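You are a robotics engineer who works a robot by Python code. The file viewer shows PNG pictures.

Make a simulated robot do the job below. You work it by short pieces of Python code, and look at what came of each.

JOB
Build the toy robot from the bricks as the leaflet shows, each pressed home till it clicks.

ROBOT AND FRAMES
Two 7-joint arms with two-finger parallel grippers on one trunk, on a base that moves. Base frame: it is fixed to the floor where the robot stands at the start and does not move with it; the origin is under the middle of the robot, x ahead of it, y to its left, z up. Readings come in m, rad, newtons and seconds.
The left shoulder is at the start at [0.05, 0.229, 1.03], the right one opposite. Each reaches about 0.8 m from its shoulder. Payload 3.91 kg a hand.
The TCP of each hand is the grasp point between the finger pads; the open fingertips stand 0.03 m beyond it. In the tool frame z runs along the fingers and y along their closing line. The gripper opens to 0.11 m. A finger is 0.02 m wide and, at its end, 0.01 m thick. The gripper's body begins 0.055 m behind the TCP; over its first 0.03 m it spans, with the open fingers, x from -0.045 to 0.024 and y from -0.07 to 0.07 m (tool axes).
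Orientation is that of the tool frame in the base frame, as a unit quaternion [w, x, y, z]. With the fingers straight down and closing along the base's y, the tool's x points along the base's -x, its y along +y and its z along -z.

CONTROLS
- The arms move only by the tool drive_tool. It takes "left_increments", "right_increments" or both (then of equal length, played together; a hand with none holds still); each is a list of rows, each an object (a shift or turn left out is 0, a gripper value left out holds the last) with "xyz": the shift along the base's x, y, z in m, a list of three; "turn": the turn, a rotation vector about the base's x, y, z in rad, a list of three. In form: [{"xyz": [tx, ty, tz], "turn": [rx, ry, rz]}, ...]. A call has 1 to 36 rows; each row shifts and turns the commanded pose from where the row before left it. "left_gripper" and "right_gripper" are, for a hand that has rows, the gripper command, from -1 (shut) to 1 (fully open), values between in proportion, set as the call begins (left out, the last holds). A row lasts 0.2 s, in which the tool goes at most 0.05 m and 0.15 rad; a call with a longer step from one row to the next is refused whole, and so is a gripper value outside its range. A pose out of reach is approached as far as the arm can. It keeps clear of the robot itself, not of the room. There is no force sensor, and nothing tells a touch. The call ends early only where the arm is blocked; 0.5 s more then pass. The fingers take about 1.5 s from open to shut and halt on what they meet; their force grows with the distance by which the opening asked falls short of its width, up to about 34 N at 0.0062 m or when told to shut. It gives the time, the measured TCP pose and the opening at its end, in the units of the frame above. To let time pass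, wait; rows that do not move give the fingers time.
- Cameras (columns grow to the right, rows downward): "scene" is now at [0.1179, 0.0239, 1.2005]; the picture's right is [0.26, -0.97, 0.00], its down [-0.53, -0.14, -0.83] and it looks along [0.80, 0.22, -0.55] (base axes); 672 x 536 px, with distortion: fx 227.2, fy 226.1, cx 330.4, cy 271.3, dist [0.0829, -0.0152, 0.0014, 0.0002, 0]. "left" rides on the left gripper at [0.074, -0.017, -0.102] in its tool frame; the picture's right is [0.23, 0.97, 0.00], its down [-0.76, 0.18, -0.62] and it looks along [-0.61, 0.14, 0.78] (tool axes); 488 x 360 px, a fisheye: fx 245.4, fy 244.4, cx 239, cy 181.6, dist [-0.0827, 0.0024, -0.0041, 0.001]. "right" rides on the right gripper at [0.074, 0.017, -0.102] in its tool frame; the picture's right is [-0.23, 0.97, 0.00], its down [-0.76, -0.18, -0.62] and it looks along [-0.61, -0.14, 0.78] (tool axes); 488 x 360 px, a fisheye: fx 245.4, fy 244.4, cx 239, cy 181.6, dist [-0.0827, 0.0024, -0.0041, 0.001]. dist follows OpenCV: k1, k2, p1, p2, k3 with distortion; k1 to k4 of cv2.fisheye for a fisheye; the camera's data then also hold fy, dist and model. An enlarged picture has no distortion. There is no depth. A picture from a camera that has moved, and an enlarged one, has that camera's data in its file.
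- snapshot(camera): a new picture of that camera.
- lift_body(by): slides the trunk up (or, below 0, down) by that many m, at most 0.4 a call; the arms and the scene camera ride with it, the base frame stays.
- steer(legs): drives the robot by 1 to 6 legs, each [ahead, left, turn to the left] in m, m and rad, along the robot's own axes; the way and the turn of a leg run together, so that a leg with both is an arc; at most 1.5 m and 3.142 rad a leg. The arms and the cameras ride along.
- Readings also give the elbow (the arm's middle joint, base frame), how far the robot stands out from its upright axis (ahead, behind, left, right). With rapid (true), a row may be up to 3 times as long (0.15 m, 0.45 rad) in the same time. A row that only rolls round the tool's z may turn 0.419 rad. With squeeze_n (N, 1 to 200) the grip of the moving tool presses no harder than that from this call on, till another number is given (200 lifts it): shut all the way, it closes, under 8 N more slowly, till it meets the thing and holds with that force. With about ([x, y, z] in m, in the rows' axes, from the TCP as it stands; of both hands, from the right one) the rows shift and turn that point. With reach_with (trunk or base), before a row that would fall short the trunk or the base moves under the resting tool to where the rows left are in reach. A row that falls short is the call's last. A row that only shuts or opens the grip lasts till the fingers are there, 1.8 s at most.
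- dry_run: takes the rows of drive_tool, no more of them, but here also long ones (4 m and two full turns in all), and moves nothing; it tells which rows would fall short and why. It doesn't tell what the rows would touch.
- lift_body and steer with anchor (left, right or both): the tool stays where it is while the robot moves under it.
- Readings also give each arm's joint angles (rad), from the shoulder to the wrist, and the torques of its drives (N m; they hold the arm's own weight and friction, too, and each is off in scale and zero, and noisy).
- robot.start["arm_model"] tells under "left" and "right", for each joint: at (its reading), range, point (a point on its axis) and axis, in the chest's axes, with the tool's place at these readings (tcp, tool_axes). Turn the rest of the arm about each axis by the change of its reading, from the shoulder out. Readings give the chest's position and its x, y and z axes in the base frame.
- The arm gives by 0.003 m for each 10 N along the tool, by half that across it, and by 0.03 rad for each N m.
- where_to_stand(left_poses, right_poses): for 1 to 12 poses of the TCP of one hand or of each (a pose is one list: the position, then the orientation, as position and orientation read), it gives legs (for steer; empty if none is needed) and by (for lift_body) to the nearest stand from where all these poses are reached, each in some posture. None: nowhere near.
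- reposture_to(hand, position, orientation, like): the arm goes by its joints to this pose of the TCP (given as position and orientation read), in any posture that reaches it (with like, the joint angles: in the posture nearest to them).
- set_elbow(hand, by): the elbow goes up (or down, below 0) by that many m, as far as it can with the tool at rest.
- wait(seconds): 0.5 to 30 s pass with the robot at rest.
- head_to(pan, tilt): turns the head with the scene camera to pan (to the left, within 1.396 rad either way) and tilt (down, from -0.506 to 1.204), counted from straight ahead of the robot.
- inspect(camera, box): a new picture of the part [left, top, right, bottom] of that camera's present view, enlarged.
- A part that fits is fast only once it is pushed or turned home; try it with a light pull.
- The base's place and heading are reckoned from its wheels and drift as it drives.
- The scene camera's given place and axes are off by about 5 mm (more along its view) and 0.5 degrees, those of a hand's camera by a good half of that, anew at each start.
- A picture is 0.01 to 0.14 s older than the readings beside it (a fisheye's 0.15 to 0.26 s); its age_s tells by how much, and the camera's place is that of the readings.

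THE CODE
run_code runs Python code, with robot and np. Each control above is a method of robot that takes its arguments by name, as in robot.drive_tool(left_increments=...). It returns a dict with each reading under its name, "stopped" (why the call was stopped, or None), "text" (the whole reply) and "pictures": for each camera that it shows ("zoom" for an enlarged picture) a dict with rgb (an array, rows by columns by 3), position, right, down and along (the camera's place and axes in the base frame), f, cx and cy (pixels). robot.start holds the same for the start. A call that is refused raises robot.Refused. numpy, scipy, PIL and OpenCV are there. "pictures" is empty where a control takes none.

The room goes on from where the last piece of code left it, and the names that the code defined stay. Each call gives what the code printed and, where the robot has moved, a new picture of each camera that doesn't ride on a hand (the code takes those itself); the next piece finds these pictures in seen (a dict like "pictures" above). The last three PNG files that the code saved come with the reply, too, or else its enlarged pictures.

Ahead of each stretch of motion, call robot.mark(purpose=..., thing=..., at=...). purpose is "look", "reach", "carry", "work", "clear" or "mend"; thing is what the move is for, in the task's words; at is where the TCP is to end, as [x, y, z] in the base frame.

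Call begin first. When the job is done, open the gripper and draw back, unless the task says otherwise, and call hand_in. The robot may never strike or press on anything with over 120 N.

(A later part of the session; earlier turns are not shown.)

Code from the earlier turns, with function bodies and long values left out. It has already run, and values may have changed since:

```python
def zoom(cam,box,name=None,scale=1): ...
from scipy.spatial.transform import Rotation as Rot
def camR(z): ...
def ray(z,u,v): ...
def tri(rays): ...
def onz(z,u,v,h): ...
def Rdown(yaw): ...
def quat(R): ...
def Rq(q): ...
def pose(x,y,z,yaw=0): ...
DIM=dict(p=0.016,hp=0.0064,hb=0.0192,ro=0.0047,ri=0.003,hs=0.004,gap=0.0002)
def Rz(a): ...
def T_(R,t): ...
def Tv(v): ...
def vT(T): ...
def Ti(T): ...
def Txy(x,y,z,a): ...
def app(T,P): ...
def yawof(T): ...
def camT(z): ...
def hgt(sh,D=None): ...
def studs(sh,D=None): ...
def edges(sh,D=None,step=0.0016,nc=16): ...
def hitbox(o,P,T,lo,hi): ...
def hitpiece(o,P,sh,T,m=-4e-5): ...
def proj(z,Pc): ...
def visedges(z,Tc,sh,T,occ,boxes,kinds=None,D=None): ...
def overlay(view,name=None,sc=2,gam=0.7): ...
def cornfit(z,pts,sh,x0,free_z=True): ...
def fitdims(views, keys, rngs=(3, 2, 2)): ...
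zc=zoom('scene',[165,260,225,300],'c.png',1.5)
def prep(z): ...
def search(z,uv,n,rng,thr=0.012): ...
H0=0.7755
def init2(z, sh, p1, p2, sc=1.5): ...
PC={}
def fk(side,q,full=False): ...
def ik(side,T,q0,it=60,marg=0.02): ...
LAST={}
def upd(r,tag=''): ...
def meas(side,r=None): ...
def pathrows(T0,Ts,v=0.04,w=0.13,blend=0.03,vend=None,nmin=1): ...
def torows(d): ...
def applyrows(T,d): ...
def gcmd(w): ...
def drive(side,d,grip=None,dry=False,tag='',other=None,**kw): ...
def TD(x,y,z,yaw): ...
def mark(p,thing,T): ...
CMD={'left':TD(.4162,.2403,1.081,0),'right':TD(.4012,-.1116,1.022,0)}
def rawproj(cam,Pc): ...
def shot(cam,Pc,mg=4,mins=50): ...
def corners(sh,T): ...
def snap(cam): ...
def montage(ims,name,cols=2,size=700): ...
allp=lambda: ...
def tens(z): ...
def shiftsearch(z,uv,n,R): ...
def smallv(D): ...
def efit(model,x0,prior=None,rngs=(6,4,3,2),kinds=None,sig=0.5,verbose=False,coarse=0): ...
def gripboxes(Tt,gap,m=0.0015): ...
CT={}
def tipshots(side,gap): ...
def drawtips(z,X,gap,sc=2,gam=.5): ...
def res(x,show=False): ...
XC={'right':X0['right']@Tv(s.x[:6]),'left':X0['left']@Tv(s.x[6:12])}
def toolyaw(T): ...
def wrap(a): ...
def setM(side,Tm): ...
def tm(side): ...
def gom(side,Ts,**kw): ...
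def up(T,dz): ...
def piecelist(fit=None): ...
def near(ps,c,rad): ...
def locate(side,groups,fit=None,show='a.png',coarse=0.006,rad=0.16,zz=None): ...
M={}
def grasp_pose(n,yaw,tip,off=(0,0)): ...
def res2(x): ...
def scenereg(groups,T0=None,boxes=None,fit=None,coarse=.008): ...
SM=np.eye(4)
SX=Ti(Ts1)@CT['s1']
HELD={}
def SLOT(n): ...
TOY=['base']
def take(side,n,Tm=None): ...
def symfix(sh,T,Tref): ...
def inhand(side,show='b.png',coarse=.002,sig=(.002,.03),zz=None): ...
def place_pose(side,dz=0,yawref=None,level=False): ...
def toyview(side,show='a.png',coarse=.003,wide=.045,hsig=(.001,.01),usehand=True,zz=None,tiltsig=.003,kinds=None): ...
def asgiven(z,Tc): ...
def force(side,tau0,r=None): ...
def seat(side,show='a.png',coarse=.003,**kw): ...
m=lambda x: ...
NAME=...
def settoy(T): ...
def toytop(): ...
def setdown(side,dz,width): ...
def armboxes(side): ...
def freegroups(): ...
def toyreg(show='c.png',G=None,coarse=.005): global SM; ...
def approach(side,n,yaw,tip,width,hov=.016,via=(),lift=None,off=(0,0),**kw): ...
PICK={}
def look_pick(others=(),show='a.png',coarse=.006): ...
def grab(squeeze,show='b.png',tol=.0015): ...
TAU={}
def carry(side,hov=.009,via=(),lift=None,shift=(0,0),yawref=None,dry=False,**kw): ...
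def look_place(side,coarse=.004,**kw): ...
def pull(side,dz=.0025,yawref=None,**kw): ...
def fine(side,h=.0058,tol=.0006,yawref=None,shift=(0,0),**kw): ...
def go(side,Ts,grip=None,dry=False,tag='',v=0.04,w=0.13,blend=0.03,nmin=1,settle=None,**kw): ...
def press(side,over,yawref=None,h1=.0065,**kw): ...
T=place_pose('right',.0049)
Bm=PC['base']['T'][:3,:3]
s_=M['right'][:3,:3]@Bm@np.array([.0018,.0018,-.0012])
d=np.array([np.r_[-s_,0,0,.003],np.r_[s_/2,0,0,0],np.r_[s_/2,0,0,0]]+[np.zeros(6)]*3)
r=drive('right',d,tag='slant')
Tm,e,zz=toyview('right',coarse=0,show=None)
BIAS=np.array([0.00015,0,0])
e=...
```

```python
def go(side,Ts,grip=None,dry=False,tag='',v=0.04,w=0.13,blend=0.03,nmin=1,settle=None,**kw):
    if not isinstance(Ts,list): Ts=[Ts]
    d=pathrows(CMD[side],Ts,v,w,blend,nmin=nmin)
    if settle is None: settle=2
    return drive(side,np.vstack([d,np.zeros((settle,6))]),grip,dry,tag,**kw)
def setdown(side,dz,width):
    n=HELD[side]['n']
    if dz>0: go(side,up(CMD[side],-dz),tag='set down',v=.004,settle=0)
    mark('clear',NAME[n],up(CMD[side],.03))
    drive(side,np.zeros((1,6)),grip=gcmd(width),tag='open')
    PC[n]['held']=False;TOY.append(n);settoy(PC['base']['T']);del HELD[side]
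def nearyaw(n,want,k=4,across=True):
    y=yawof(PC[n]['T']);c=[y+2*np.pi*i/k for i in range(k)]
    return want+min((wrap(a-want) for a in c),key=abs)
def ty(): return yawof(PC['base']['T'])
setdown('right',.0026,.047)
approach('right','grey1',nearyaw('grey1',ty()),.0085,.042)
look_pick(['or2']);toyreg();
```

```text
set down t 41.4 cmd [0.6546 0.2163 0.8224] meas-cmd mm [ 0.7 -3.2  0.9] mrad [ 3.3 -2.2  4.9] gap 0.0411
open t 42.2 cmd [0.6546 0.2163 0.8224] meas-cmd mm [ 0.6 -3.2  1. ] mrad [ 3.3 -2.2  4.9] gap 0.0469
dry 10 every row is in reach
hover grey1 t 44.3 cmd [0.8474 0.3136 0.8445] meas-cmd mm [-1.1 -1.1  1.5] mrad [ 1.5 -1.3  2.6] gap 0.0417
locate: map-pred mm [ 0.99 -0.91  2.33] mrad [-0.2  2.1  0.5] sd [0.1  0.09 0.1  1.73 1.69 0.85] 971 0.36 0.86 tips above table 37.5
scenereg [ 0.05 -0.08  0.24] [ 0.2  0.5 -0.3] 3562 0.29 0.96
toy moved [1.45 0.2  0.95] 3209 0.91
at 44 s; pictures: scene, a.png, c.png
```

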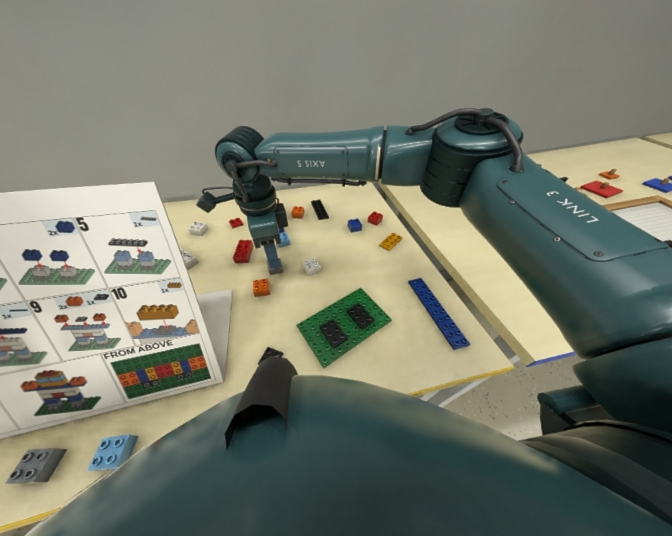

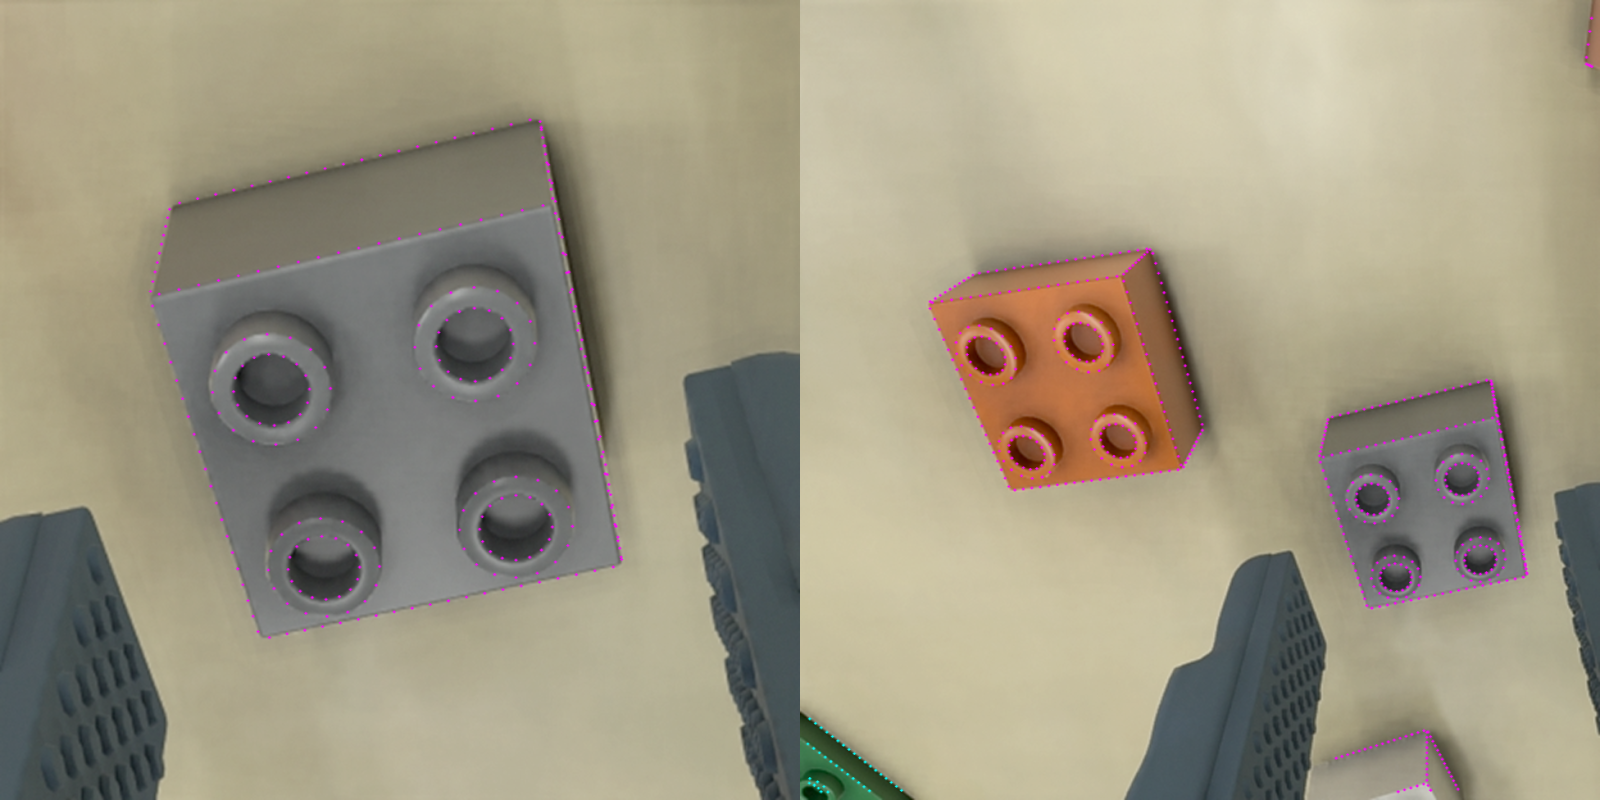

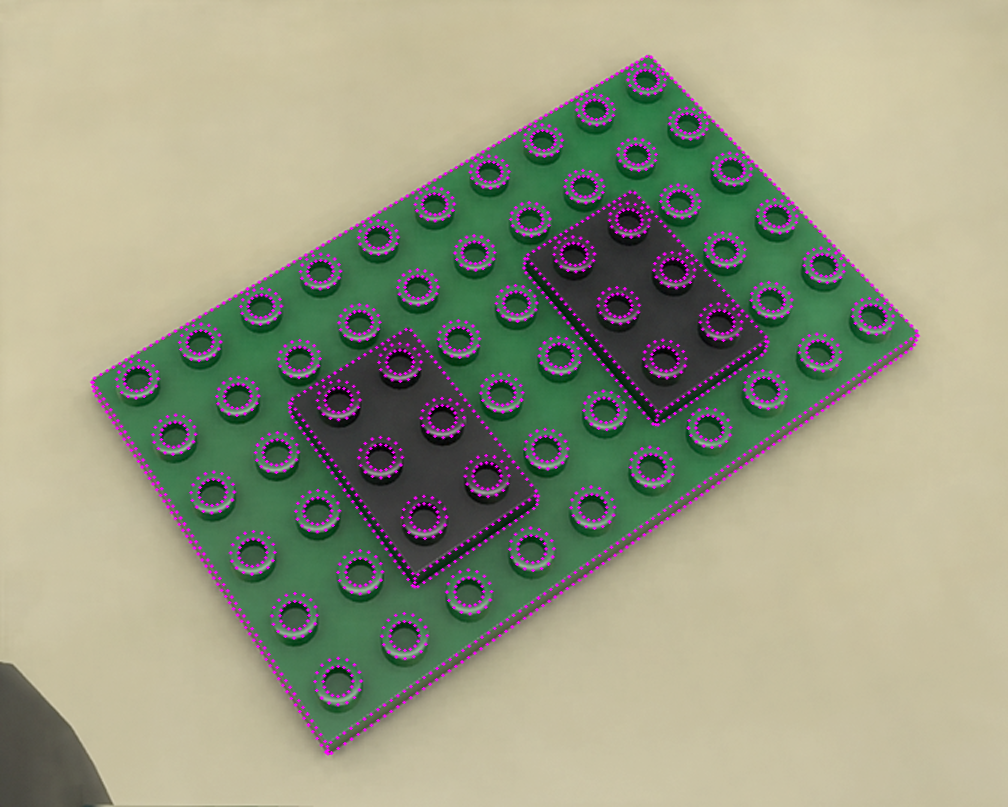

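```python
Tm,zz=locate('right',[['grey1'],['grey1','or2']],show=None,coarse=0,fit=['grey1','or2']);Tc=Tm@XC['right'];gb=gripboxes(Tm,.0417)
x=fitdims([(asgiven(zz[0],Tc),(2,2,'b'),PC['grey1']['T'],gb),(asgiven(zz[1],Tc),(2,2,'b'),PC['or2']['T'],gb),(asgiven(zc,CT['s0']),(2,2,'b'),PC['greyF']['T'],[]),(asgiven(zc,CT['s0']),(2,2,'b'),PC['lbF']['T'],[])],['hb','ro','ri','hs','gap'],rngs=(4,3))
LIB10=r'''
SLANT={'right':np.array([1.,1.]),'left':np.array([-1.,1.])}
def toyvec(v): return PC['base']['T'][:3,:3]@np.array(v,float)
def shifted(T,v):
    T=T.copy();T[:3,3]+=toyvec(v);return T
def carry(side,hov=.0095,via=(),lift=None,sl=None,yawref=None,dry=False,back=.0025,**kw):
    n=HELD[side]['n'];sl=SLANT[side] if sl is None else np.array(sl,float);T0=tm(side)
    P1=shifted(place_pose(side,hov,yawref),np.r_[-back*sl,0]);P0=shifted(P1,np.r_[-.005*sl,.009])
    low=HELD[side]['T'][2,3];zt=max(toytop()+low+.02,P0[2,3]+.012)
    z1=lift if lift is not None else max(H0+low+.05,T0[2,3])
    way=([up(T0,z1-T0[2,3])] if z1>T0[2,3]+.005 else [])+list(via)
    Lw=way[-1] if way else T0;d=Lw[:2,3]-P0[:2,3];L=np.linalg.norm(d)
    if zt>Lw[2,3]+.01 and L>.16:
        A=up(P0,zt-P0[2,3]);A[:2,3]+=d/L*.13
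        A[:3,:3]=Rot.from_rotvec(Rot.from_matrix(Lw[:3,:3]@P0[:3,:3].T).as_rotvec()*.13/L).as_matrix()@P0[:3,:3];way.append(A)
    way+=[shifted(P0,np.r_[-.004*sl,zt-P0[2,3]]),P0]
    Ms=M[side];d1=pathrows(CMD[side],[Ms@T for T in way],v=.037,blend=.02,**kw)
    dd=np.r_[(Ms@P1)[:3,3]-(Ms@P0)[:3,3],0,0,0]
    rows=np.vstack([d1,dd*.65,dd*.35,np.zeros((2,6))])
    r=drive(side,rows,dry=True)
    if 'short' in r['text']: raise RuntimeError('short')
    if dry: return way
    mark('carry',NAME[n],M[side]@place_pose(side,0,yawref))
    r=drive(side,rows,tag='carry '+n);TAU[side]=np.array(r[side+'_joint torques'])
def aim(side,h,yawref=None,ytol=.006):
    """command pose that puts the held piece h above its place; small yaw errors are left alone"""
    T=shifted(place_pose(side,h,yawref),BIAS);T0=tm(side);a=wrap(toolyaw(T)-toolyaw(T0))
    if abs(a)<ytol:
        c=app(T,HELD[side]['T'][:3,3]);T=T_(T0[:3,:3],c-T0[:3,:3]@HELD[side]['T'][:3,3])
    return M[side]@T
def corner(side,h=.0052,yawref=None,ytol=.006,settle=2,nrows=2,**kw):
    mark('work',NAME[HELD[side]['n']],aim(side,0,yawref))
    d=pathrows(CMD[side],[aim(side,h,yawref,ytol)],v=1,w=1)[0]
    r=drive(side,np.vstack([d*.6,d*.4,np.zeros((settle,6))]) if nrows==2 else np.vstack([d,np.zeros((settle,6))]),tag='slant');TAU[side]=(TAU[side]+np.array(r[side+'_joint torques']))/2
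    Tm,e,zz=toyview(side,coarse=.0015,**kw);setM(side,Tm);return e
def press(side,over,yawref=None,ytol=.02,**kw):
    T=aim(side,-over,yawref,ytol);d=pathrows(CMD[side],[T],v=1,w=1)[0];n=max(2,int(np.ceil(-d[2]/.004)))
    mark('work',NAME[HELD[side]['n']],aim(side,0,yawref))
    first=d.copy();first[2]=-.0015;rest=np.zeros(6);rest[2]=(d[2]+.0015)/n
    r=drive(side,np.vstack([first]+[rest]*n+[np.zeros((2,6))]),tag='press');print('  force',force(side,TAU[side]))
    Tm,e,zz=seat(side,**kw);return e
def pull(side,dz=.002,yawref=None,**kw):
    Tg=place_pose(side,0,yawref);T=CMD[side].copy();T[2,3]=(M[side]@Tg)[2,3]+dz
    r=go(side,T,tag='pull',v=.007,settle=2);print('  force',force(side,TAU[side]))
    Tm,e,zz=seat(side,**kw);return e
def centred(e,tol=.00045): 
    ok=np.linalg.norm(e[:2]-BIAS[:2])<tol;print('  centred' if ok else '  NOT centred',np.round((e[:2]-BIAS[:2])*1e3,2));return ok
def grab(squeeze,show='b.png',tol=.003):
    side,n=PICK['side'],PICK['n'];G=grasp_pose(n,PICK['yaw'],PICK['tip'],PICK['off'])
    e=np.linalg.norm(G[:2,3]-tm(side)[:2,3])
    gom(side,[up(G,(tm(side)[2,3]-G[2,3])*.7),G] if e>.002 else G,tag='down',v=.014,blend=.003,settle=1)
    Tm,zz=locate(side,[[n]],fit=[n],show=None,coarse=.003)
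    d=Tm[:3,3]-G[:3,3]
    if np.linalg.norm(d[:2])>.0025 or abs(d[2])>tol: raise RuntimeError('grasp pose off')
    drive(side,np.zeros((1,6)),grip=-1,squeeze_n=squeeze,tag='close')
    take(side,n,Tm);inhand(side,show=show,coarse=.003,sig=(.003,.03))
    setM(side,up(tm(side),(PC[n]['T']@Ti(HELD[side]['T']))[2,3]-tm(side)[2,3]+0*H0) if False else up(tm(side),PC[n]['T'][2,3]-(tm(side)@HELD[side]['T'])[2,3]))
'''
exec(LIB10)
BIAS=np.array([.0003,-.00005,0])
grab(30)
carry('right')
e=look_place('right')
```

```text
locate: map-pred mm [ 0.01 -0.01 -0.01] mrad [ 0.2  2.4 -0. ] sd [0.11 0.09 0.1  1.85 1.8  0.93] 920 0.35 0.87 tips above table 37.5
{'hb': np.float64(19.0), 'ro': np.float64(4.6), 'ri': np.float64(2.97), 'hs': np.float64(4.16), 'gap': np.float64(0.57)} 0.20261802701746445
{'hb': np.float64(18.99), 'ro': np.float64(4.6), 'ri': np.float64(2.97), 'hs': np.float64(4.15), 'gap': np.float64(0.58)} 0.19559519963071204
down t 45.6 cmd [0.8464 0.3145 0.8155] meas-cmd mm [-1.8 -1.7  2.1] mrad [ 1.5 -1.3  3.1] gap 0.0417
locate: map-pred mm [-0.58  0.58 -0.97] mrad [0.6 0.6 0.7] sd [0.09 0.05 0.15 2.06 2.17 1.71] 308 0.51 0.76 tips above table 7.5
close t 46.5 cmd [0.8464 0.3145 0.8155] meas-cmd mm [-1.8 -1.7  2. ] mrad [ 1.5 -1.3  3.1] gap 0.0308
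inhand: bottom centre in tool mm [-0.8   0.03 37.63] mrad [-2.6 -3.4  0.4] change [ 0.51  0.14 -0.11  2.75  2.06  0.35] sd [0.09 0.12 0.17 2.8  3.98 2.86] 243 0.67 0.69
dry 13 every row is in reach
carry grey1 t 49.2 cmd [0.6829 0.1622 0.8372] meas-cmd mm [-1.1 -1.1 -0. ] mrad [0.  0.  3.1] gap 0.0308
inhand: bottom centre in tool mm [-0.77  0.03 37.5 ] mrad [-1.9 -5.7 -0.1] change [-0.01 -0.04  0.13  2.34 -0.74  0.49] sd [0.08 0.12 0.16 2.68 3.61 2.55] 240 0.39 0.81
toyview: tool-pred [-0.38  1.04 -2.68] [-2.5 -0.4 -2.4] hand change [ 0.06  0.01 -0.14  0.61 -0.7  -0.1 ] fit 2099 0.36 0.87
  piece-place (toy axes) mm [-3.54 -2.53  6.81] mrad [ 0.6 -8.9 -2.1] sd [0.04 0.07 0.06 1.34 0.86 0.42 0.07 0.1  0.14 2.44 3.12 2.24]
at 49 s; pictures: scene, b.png, a.png
```

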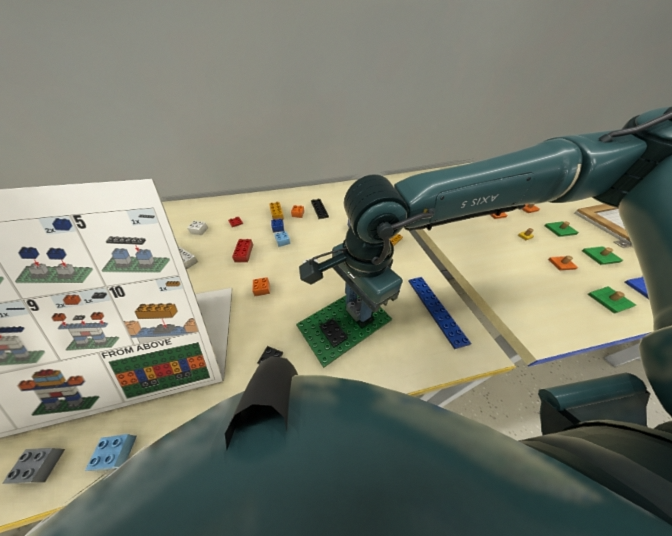

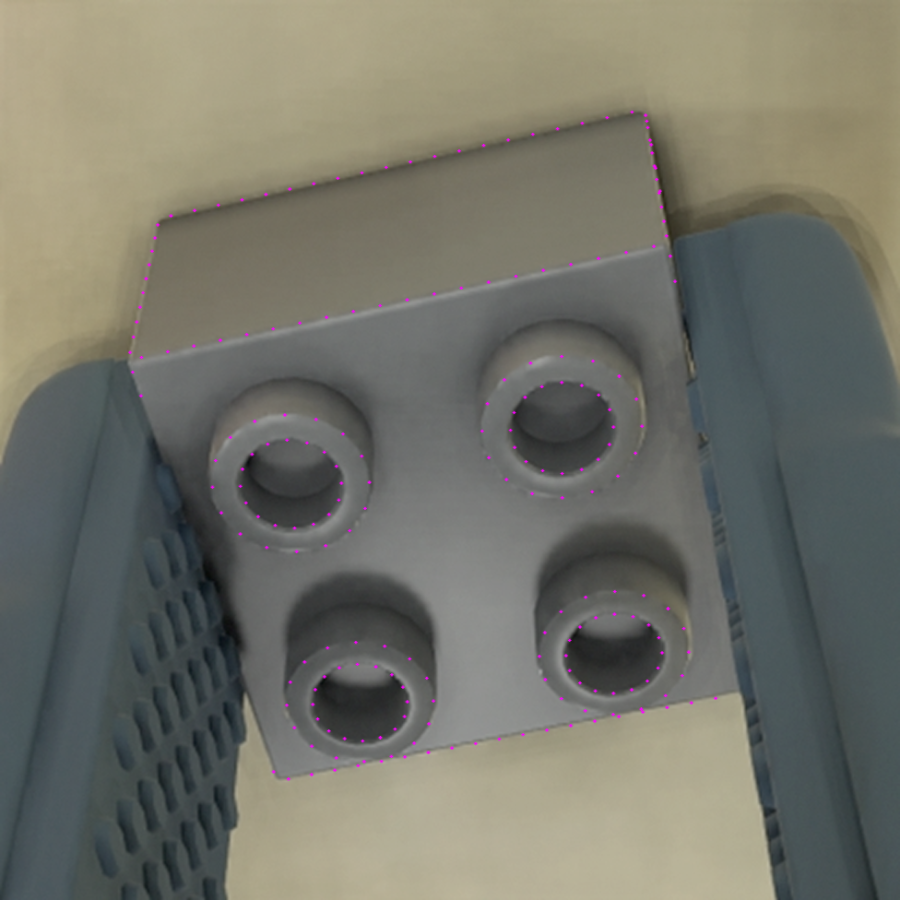

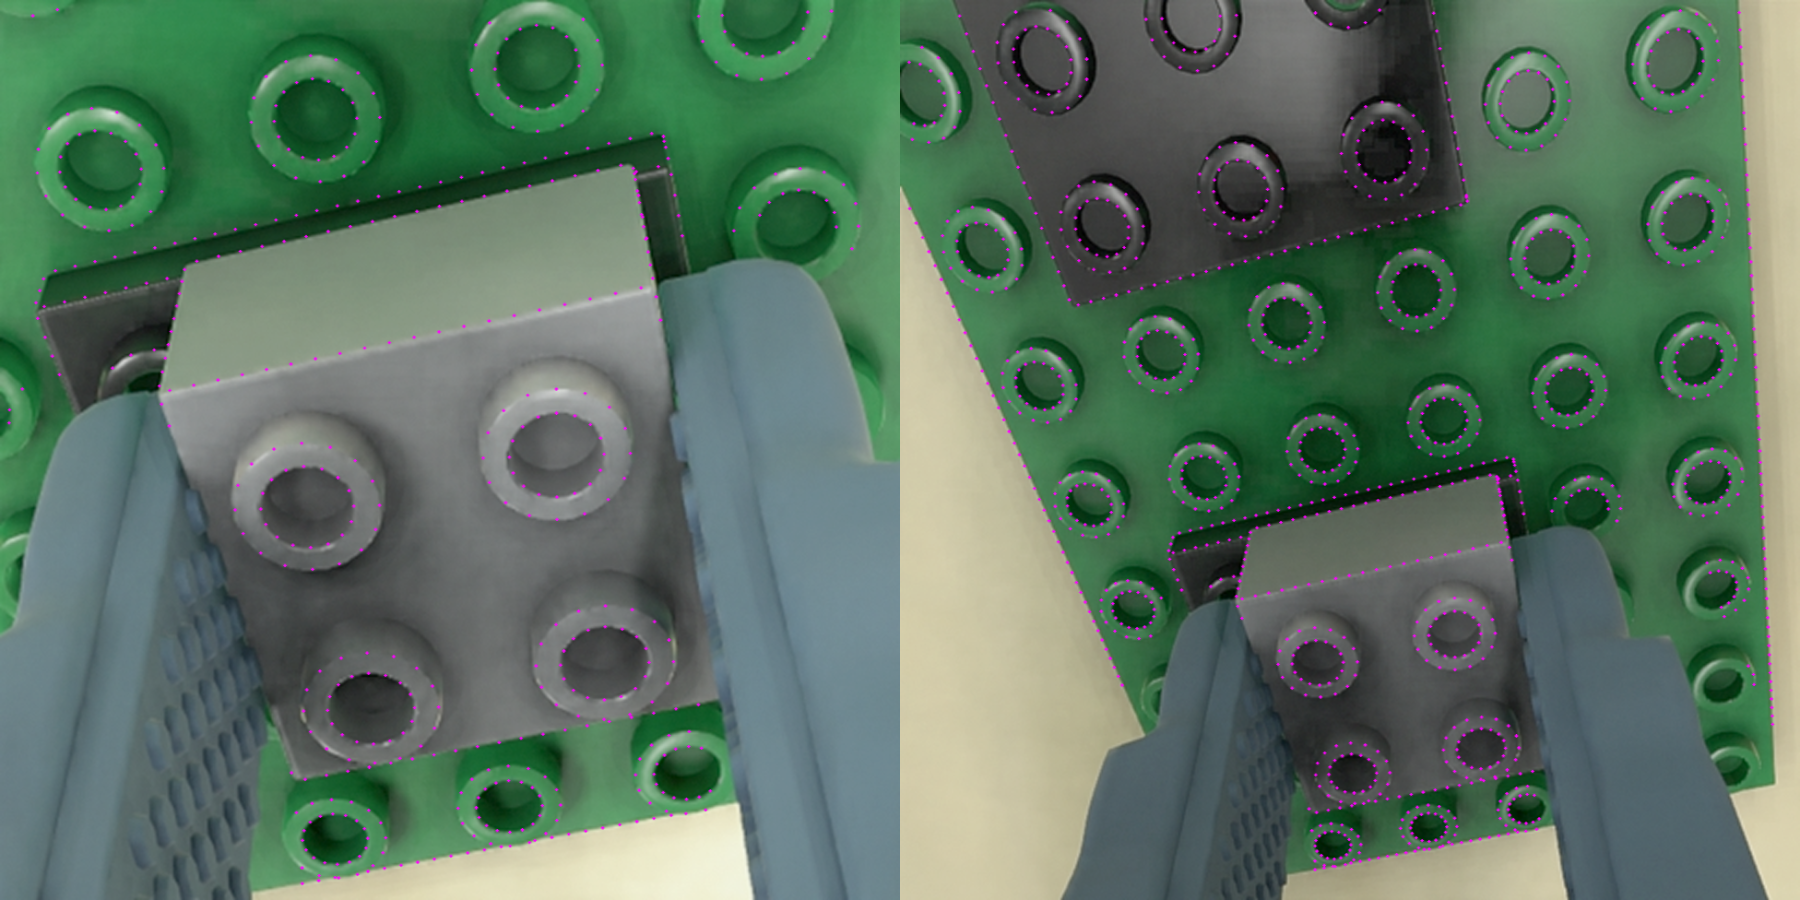

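```python
DIM.update(hb=.0191,gap=.0005,ro=.00458,ri=.00296);settoy(PC['base']['T'])
e=corner('right',show=None)
if centred(e):
    e=press('right',.006)
    if abs(e[2])<.0008: e=pull('right',show='b.png')
```

```text
slant t 50.1 cmd [0.6867 0.1595 0.8356] meas-cmd mm [-1.8 -0.6  0.3] mrad [0.  0.  1.4] gap 0.0308
toyview: tool-pred [ 0.17 -0.04  0.7 ] [-2.3 -0.2 -1.4] hand change [-0.01 -0.1   0.25 -0.93  0.01 -0.25] fit 2100 0.35 0.87
  piece-place (toy axes) mm [0.39 0.08 6.15] mrad [ 0.5 -7.6 -3.7] sd [0.04 0.07 0.06 1.39 0.89 0.44 0.07 0.1  0.14 2.33 3.1  2.24]
  centred [0.09 0.13]
press t 51.6 cmd [0.6865 0.1594 0.8235] meas-cmd mm [-0.3 -1.2  6.3] mrad [ 2.2 -3.9  3.1] gap 0.0308
  force (15.8, array([-0.8,  0.2, 16.2]))
toyview: tool-pred [ 0.05 -0.01 -1.09] [-1.7 -2.  -0.7] hand change [-0.01 -0.03  0.01 -0.63  0.52  0.2 ] fit 2067 0.32 0.88
  piece-place (toy axes) mm [0.09 0.1  0.42] mrad [ 2.9 -7.1 -0.5] sd [0.04 0.06 0.05 1.35 0.86 0.43 0.07 0.09 0.14 2.15 2.99 2.14]
pull t 52.5 cmd [0.6865 0.1594 0.8314] meas-cmd mm [-0.4 -1.6  0.1] mrad [-1.1 -1.7  3.1] gap 0.0308
  force (-0.1, array([-0.4, -0.4,  0.3]))
toyview: tool-pred [ 0.05  0.01 -1.06] [-1.7 -2.  -0.5] hand change [-0.   -0.01  0.01 -0.29  0.04 -0.13] fit 2057 0.32 0.88
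  piece-place (toy axes) mm [0.08 0.1  0.45] mrad [ 2.9 -6.8 -0.7] sd [0.04 0.06 0.05 1.35 0.86 0.43 0.07 0.09 0.14 2.15 3.01 2.15]
at 53 s; pictures: scene, a.png, b.png
```

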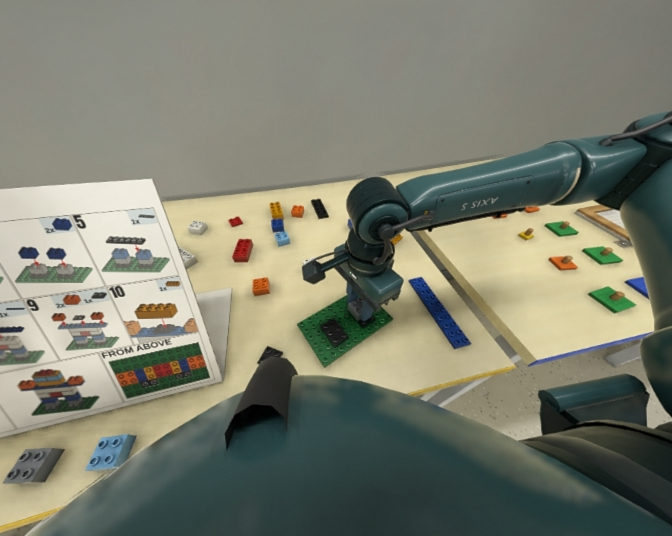

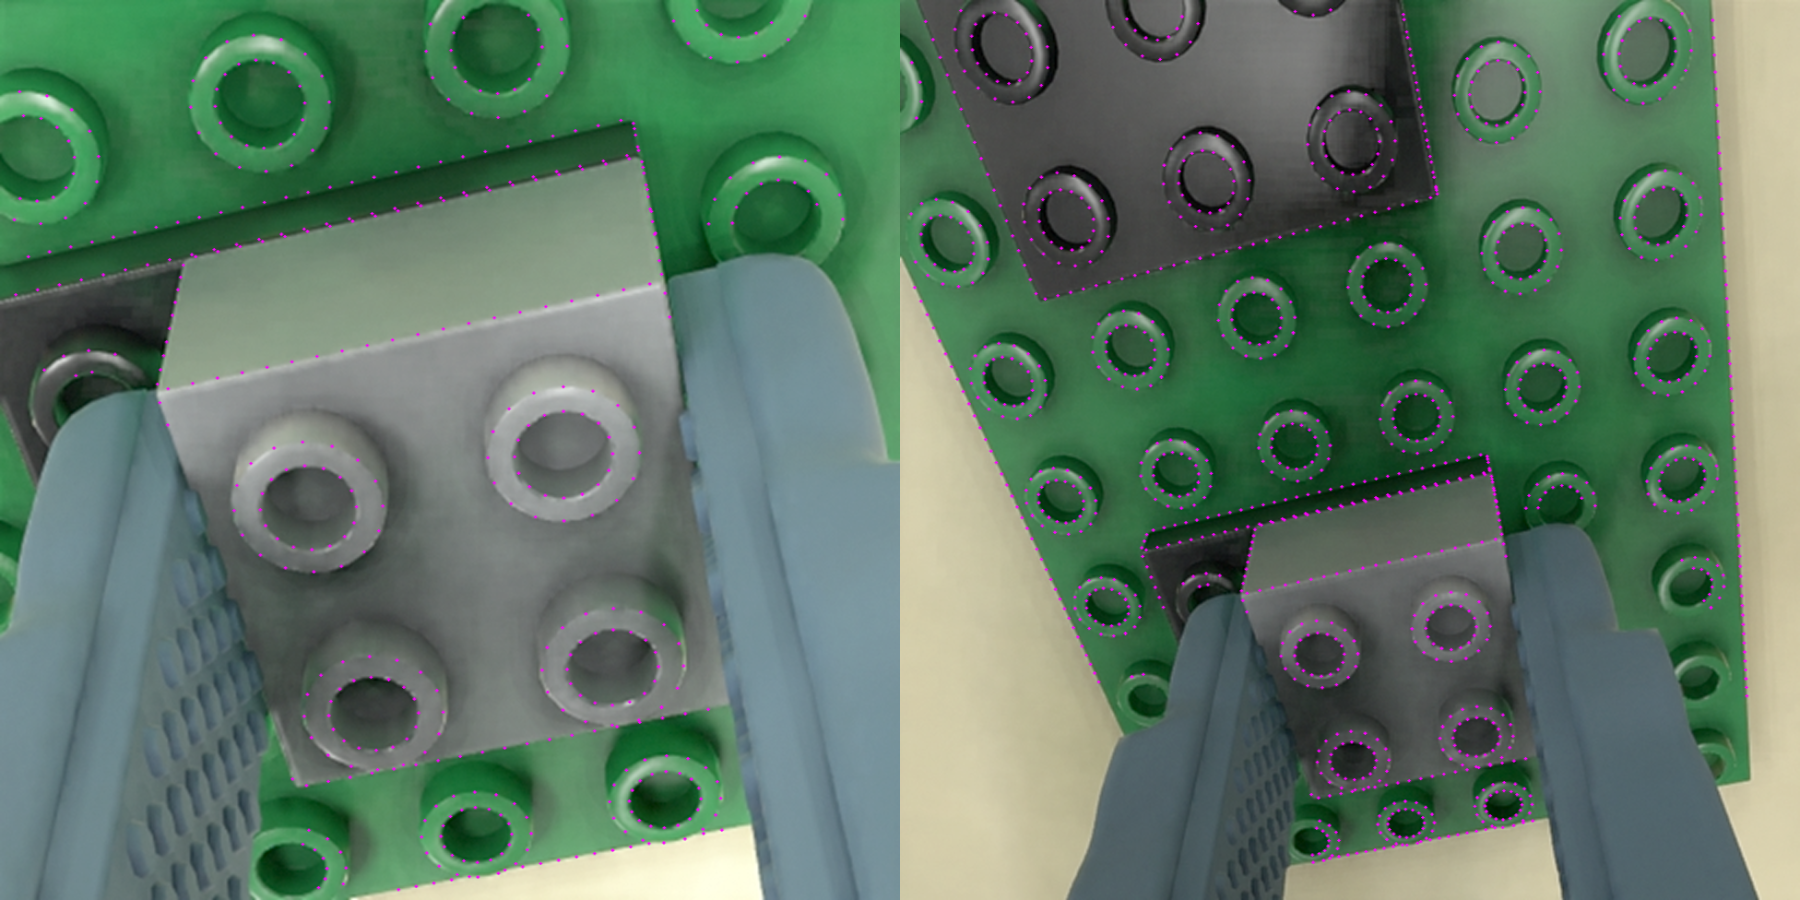

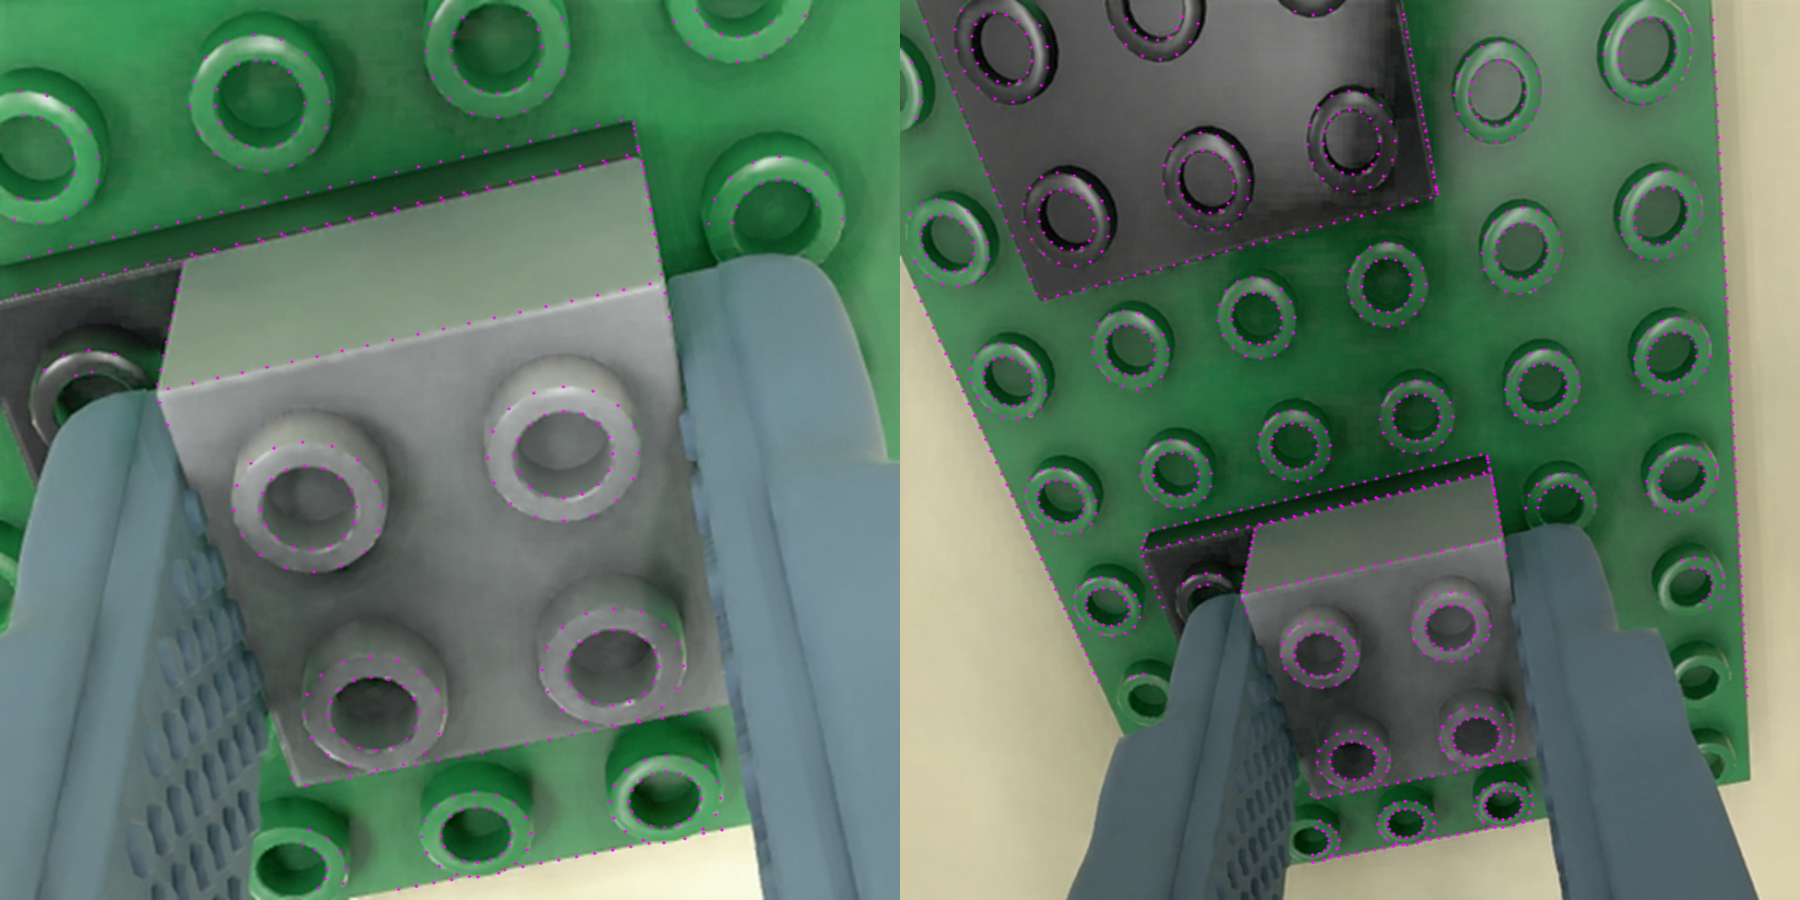

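```python
DIM.update(hp=.0063,hb=.01915);settoy(PC['base']['T'])
for rp,lp in (([pose(1.0,.30,.815,-1.57)],[pose(.563,.611,.815,-.19)]),([pose(1.0,.30,.815,-1.57)],None),([pose(1.066,.3,.815,0)],None),([pose(1.066,.17,.815,0)],None),([pose(1.026,.506,.815,-.37)],None),([pose(.927,.535,.815,-.8)],None),([pose(1.045,.415,.815,-1.2)],None)):
    kw=dict(right_poses=rp)
    if lp: kw['left_poses']=lp
    r=robot.where_to_stand(**kw);print(r['legs'],r['by'])
zq=zoom('left',[0,0,488,360],'a.png',2)
zq2=zoom('right',[0,0,488,360],'b.png',2)
```

```text
[[-0.075, 0.0, 0.0], [0.0, 0.0, 1.047]] 0.0
[[-0.075, 0.075, 0.0], [0.0, 0.0, 1.047]] 0.0
[[-0.075, 0.075, 0.0], [0.0, 0.0, 1.047]] 0.0
[[-0.075, 0.0, 0.0], [0.0, 0.0, 1.047]] 0.0
[[-0.075, 0.225, 0.0], [0.0, 0.0, 1.047]] 0.0
[[0.0, 0.3, 0.0], [0.0, 0.0, 0.262]] 0.0
[[-0.075, 0.15, 0.0], [0.0, 0.0, 1.047]] 0.0
at 53 s; pictures: scene, a.png, b.png
```

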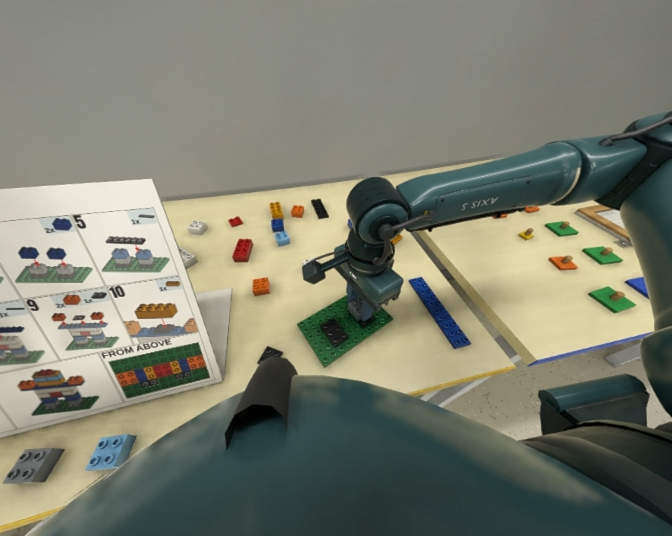

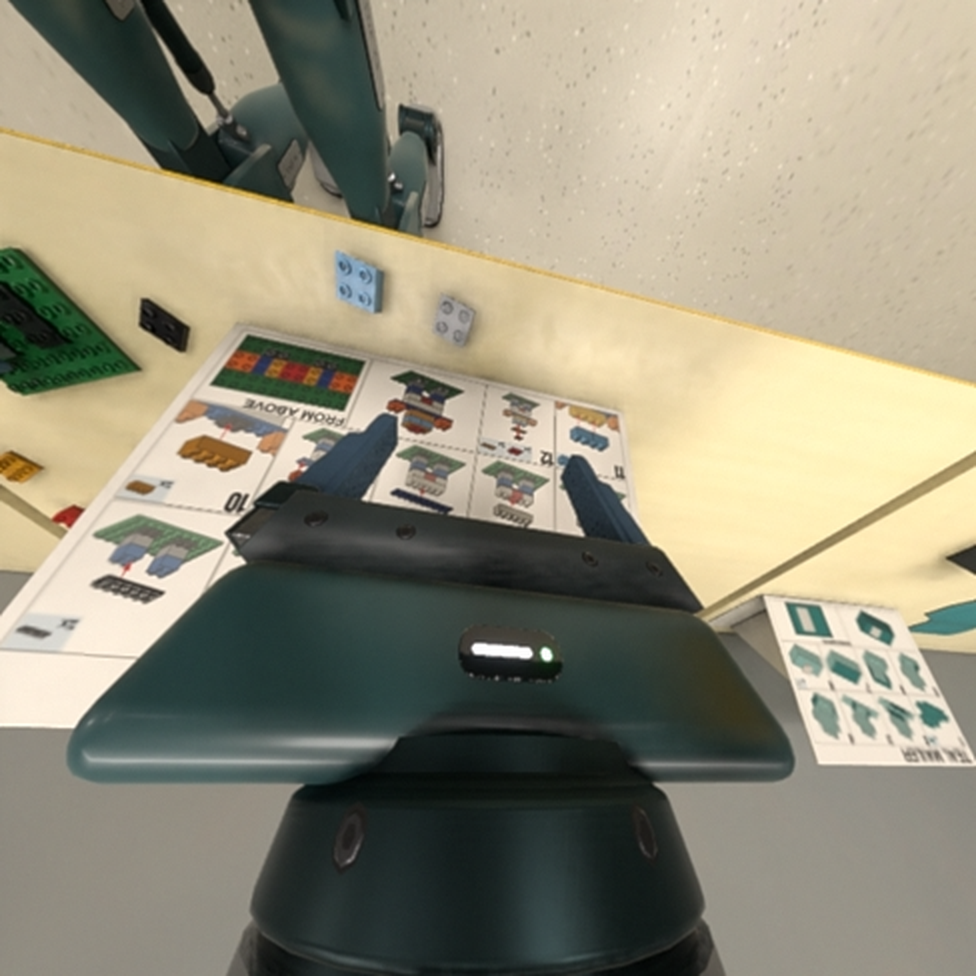

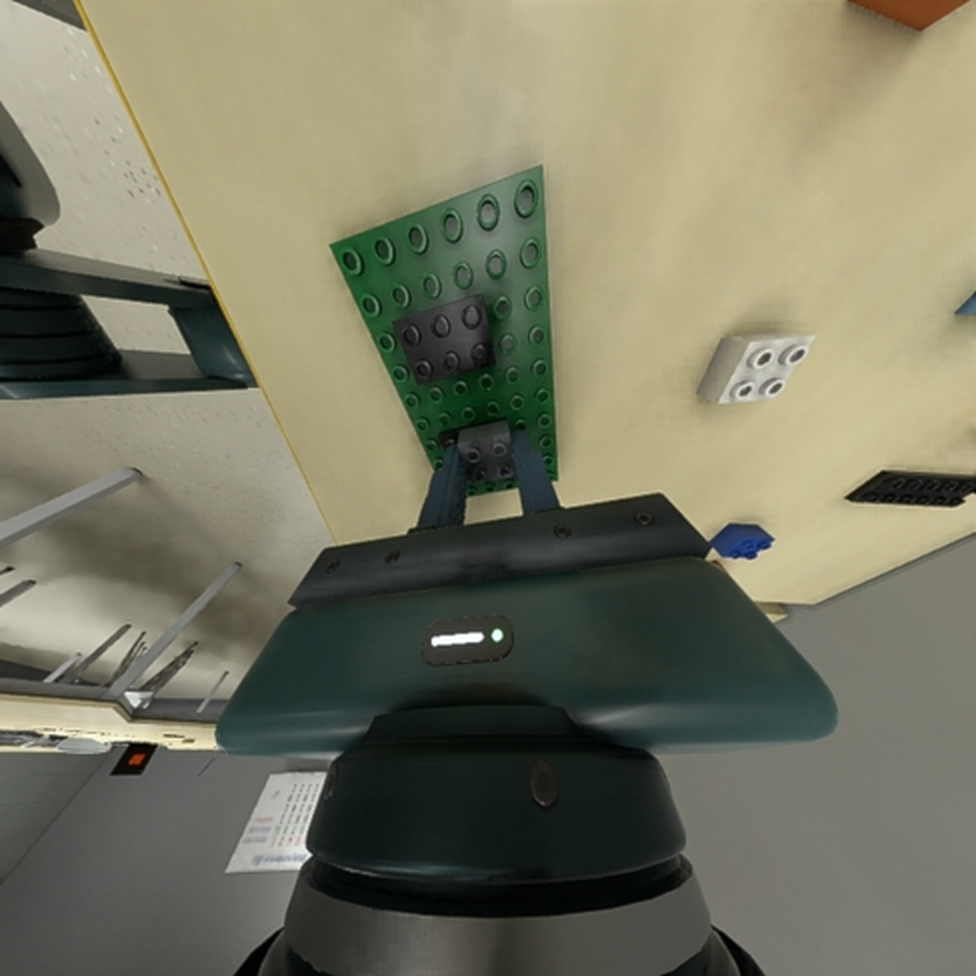

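```python
setdown('right',.0018,.040)
T0=tm('right');Wt=TD(.885,-.085,.875,np.radians(-25-0.6))
way=[up(T0,.045),Wt]
r=gom('right',way,dry=True,blend=.025)
if 'short' not in r['text']:
    mark('reach','blue 2x2 brick',M['right']@Wt)
    r=gom('right',way,tag='to wait',blend=.025,settle=0,grip=gcmd(.043));print(r['right_elbow'],r['right_joint angles'])
toyreg()
for rp,lp in (([pose(1.0,.30,.815,0)],[pose(.563,.611,.815,-.19)]),([pose(1.0,.30,.815,0)],None),([pose(1.066,.3,.815,0)],None),([pose(1.066,.17,.815,0)],None),([pose(1.026,.506,.815,-.37)],None),([pose(1.045,.415,.815,-1.2)],None)):
    kw=dict(right_poses=rp)
    if lp: kw['left_poses']=lp
    r=robot.where_to_stand(**kw);print(r['legs'],r['by'])
```

```text
set down t 53.1 cmd [0.6865 0.1594 0.8296] meas-cmd mm [ 0.1 -1.   0.6] mrad [-1.1 -1.7  3.1] gap 0.0308
open t 53.7 cmd [0.6865 0.1594 0.8296] meas-cmd mm [ 0.1 -1.   0.6] mrad [-1.1 -1.7  3.1] gap 0.0408
dry 12 every row is in reach
to wait t 56.2 cmd [ 0.8823 -0.0876  0.8794] meas-cmd mm [-0.2 -1.2 -1.2] mrad [-1.5  2.4  4. ] gap 0.0433
[0.6024, -0.1974, 1.0552] [1.728, 0.951, -1.677, 1.381, -1.487, 1.613, -2.271]
scenereg [ 0.01 -0.07 -0.09] [-0.3 -0.1  0.5] 6190 0.27 0.96
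toy moved [ 0.8  -0.7  -1.14] 3177 0.9
[[-0.075, 0.075, 0.0], [0.0, 0.0, 1.047]] 0.0
[[-0.075, 0.075, 0.0], [0.0, 0.0, 1.047]] 0.0
[[-0.075, 0.075, 0.0], [0.0, 0.0, 1.047]] 0.0
[[-0.075, 0.0, 0.0], [0.0, 0.0, 1.047]] 0.0
[[-0.075, 0.225, 0.0], [0.0, 0.0, 1.047]] 0.0
[[-0.075, 0.15, 0.0], [0.0, 0.0, 1.047]] 0.0
at 56 s; pictures: scene, c.png
```

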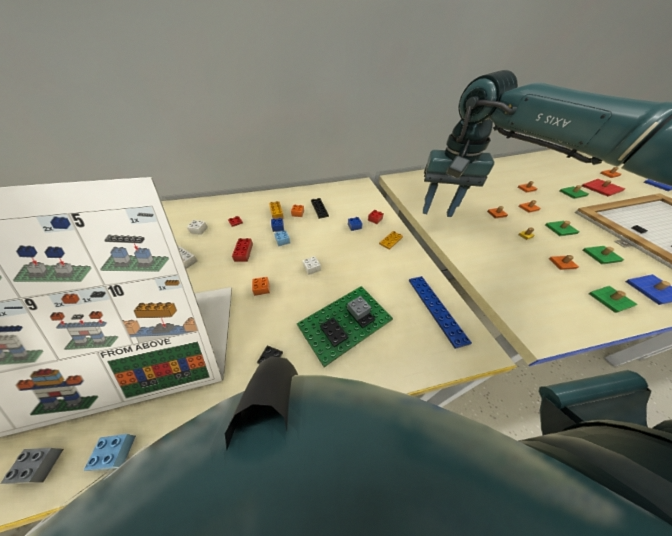

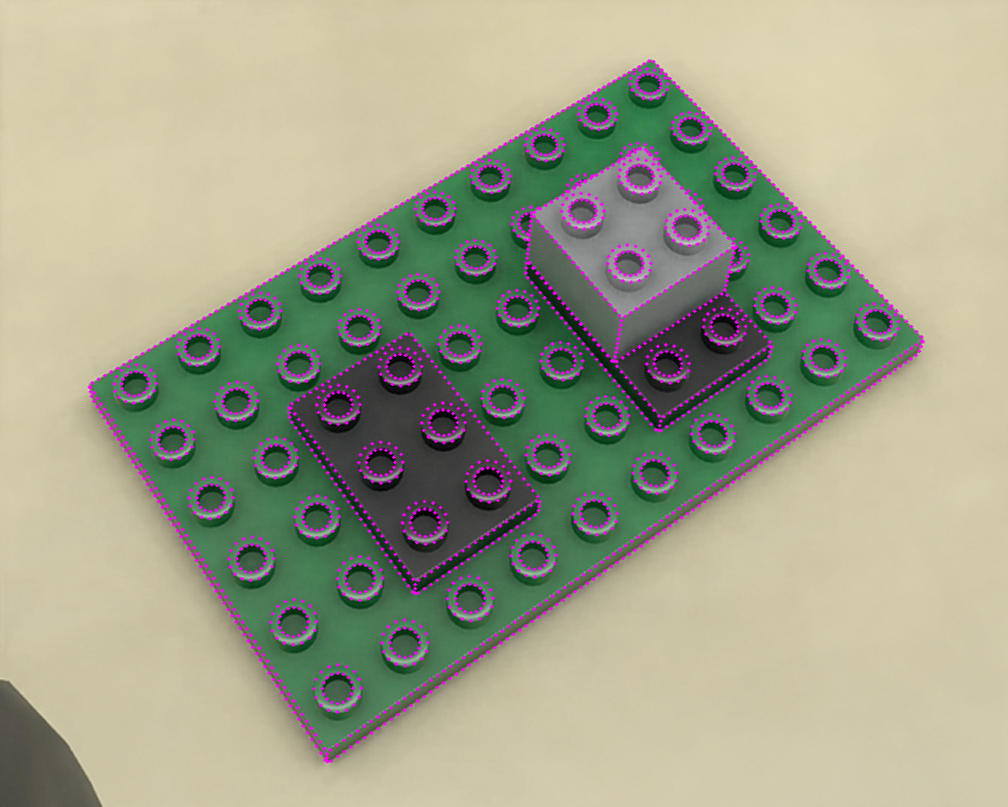

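```python
LIB11=r'''
def chestT(r=None):
    r=r or LAST;a=np.array(r['chest axes']);p=r['chest position'];return Txy(p[0],p[1],0,np.arctan2(a[0][1],a[0][0]))
def steer_to(x,y,hd,purpose,thing,side='right',G=None):
    """one arc to the given stand (map frame)"""
    global SM
    C0=chestT();Cm=Ti(M[side])@C0;a=wrap(np.radians(hd)-yawof(Cm));d=Cm[:2,:2].T@(np.array([x,y])-Cm[:2,3])
    V=np.eye(2) if abs(a)<1e-6 else np.array([[np.sin(a),np.cos(a)-1],[1-np.cos(a),np.sin(a)]])/a
    l=np.linalg.solve(V,d);D0=C0@Txy(d[0],d[1],0,a)@Ti(C0)
    mark(purpose,thing,D0@CMD[side]);old={s:meas(s) for s in CMD}
    r=robot.steer(legs=[[float(l[0]),float(l[1]),float(a)]]);upd(r,'steer')
    C1=chestT();D=C1@Ti(C0)
    D[:2,3]+=np.mean([np.zeros(2)]+[(meas(s)[:3,3]-(D@old[s])[:3,3])[:2] for s in CMD],axis=0)
    for s in CMD: CMD[s]=D@CMD[s]
    print('steer t',r['time_s'],'leg',l,a,'chest',r['chest position'],np.degrees(yawof(C1)),'stopped',r['stopped'])
def rereg(G=None,coarse=.015):
    """after a drive: the map's shift as the scene camera sees it goes into both arms' frames"""
    global SM
    bx=armboxes('right')+armboxes('left');S0=SM.copy()
    Tc,Tg,vs=scenereg(G or freegroups()+[['base']],boxes=bx,coarse=coarse);SM=Tc@Ti(SX)@Ti(Tg)
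    D=SM@Ti(S0);c=np.array([.8,.25,H0]);a=yawof(D);t=app(D,c)-Rz(a)@c;t[2]=0;D=T_(Rz(a),t)
    for s in M: M[s]=M[s]@Ti(D)
    print('  map shift at table',np.round((app(D,c)-c)*1e3,1),round(a*1e3,1));return vs
'''
exec(LIB11)
steer_to(.339,.272,25,'reach','grey 2x2 brick','left')
vs=rereg();montage([overlay(v) for v in vs[:4]],'a.png')
print(tm('left')[:3,3],tm('right')[:3,3],LAST['left_elbow'],LAST['right_elbow'])
```

```text
steer t 58.0 leg [-0.0212 -0.002 ] 0.43080049843214097 chest [0.3357, 0.2674, 1.0263] 24.54543363426276 stopped None
scenereg [ 0.74 -1.25  0.16] [-0.2 -0.1  3.5] 8029 0.24 0.94
  map shift at table [ 0.9 -0.1  0. ] 3.5
[0.4154 0.7246 0.9542] [0.9681 0.1585 0.875 ] [0.1415, 0.7729, 1.0239] [0.7536, -0.0591, 1.058]
at 58 s; pictures: scene, a.png
```

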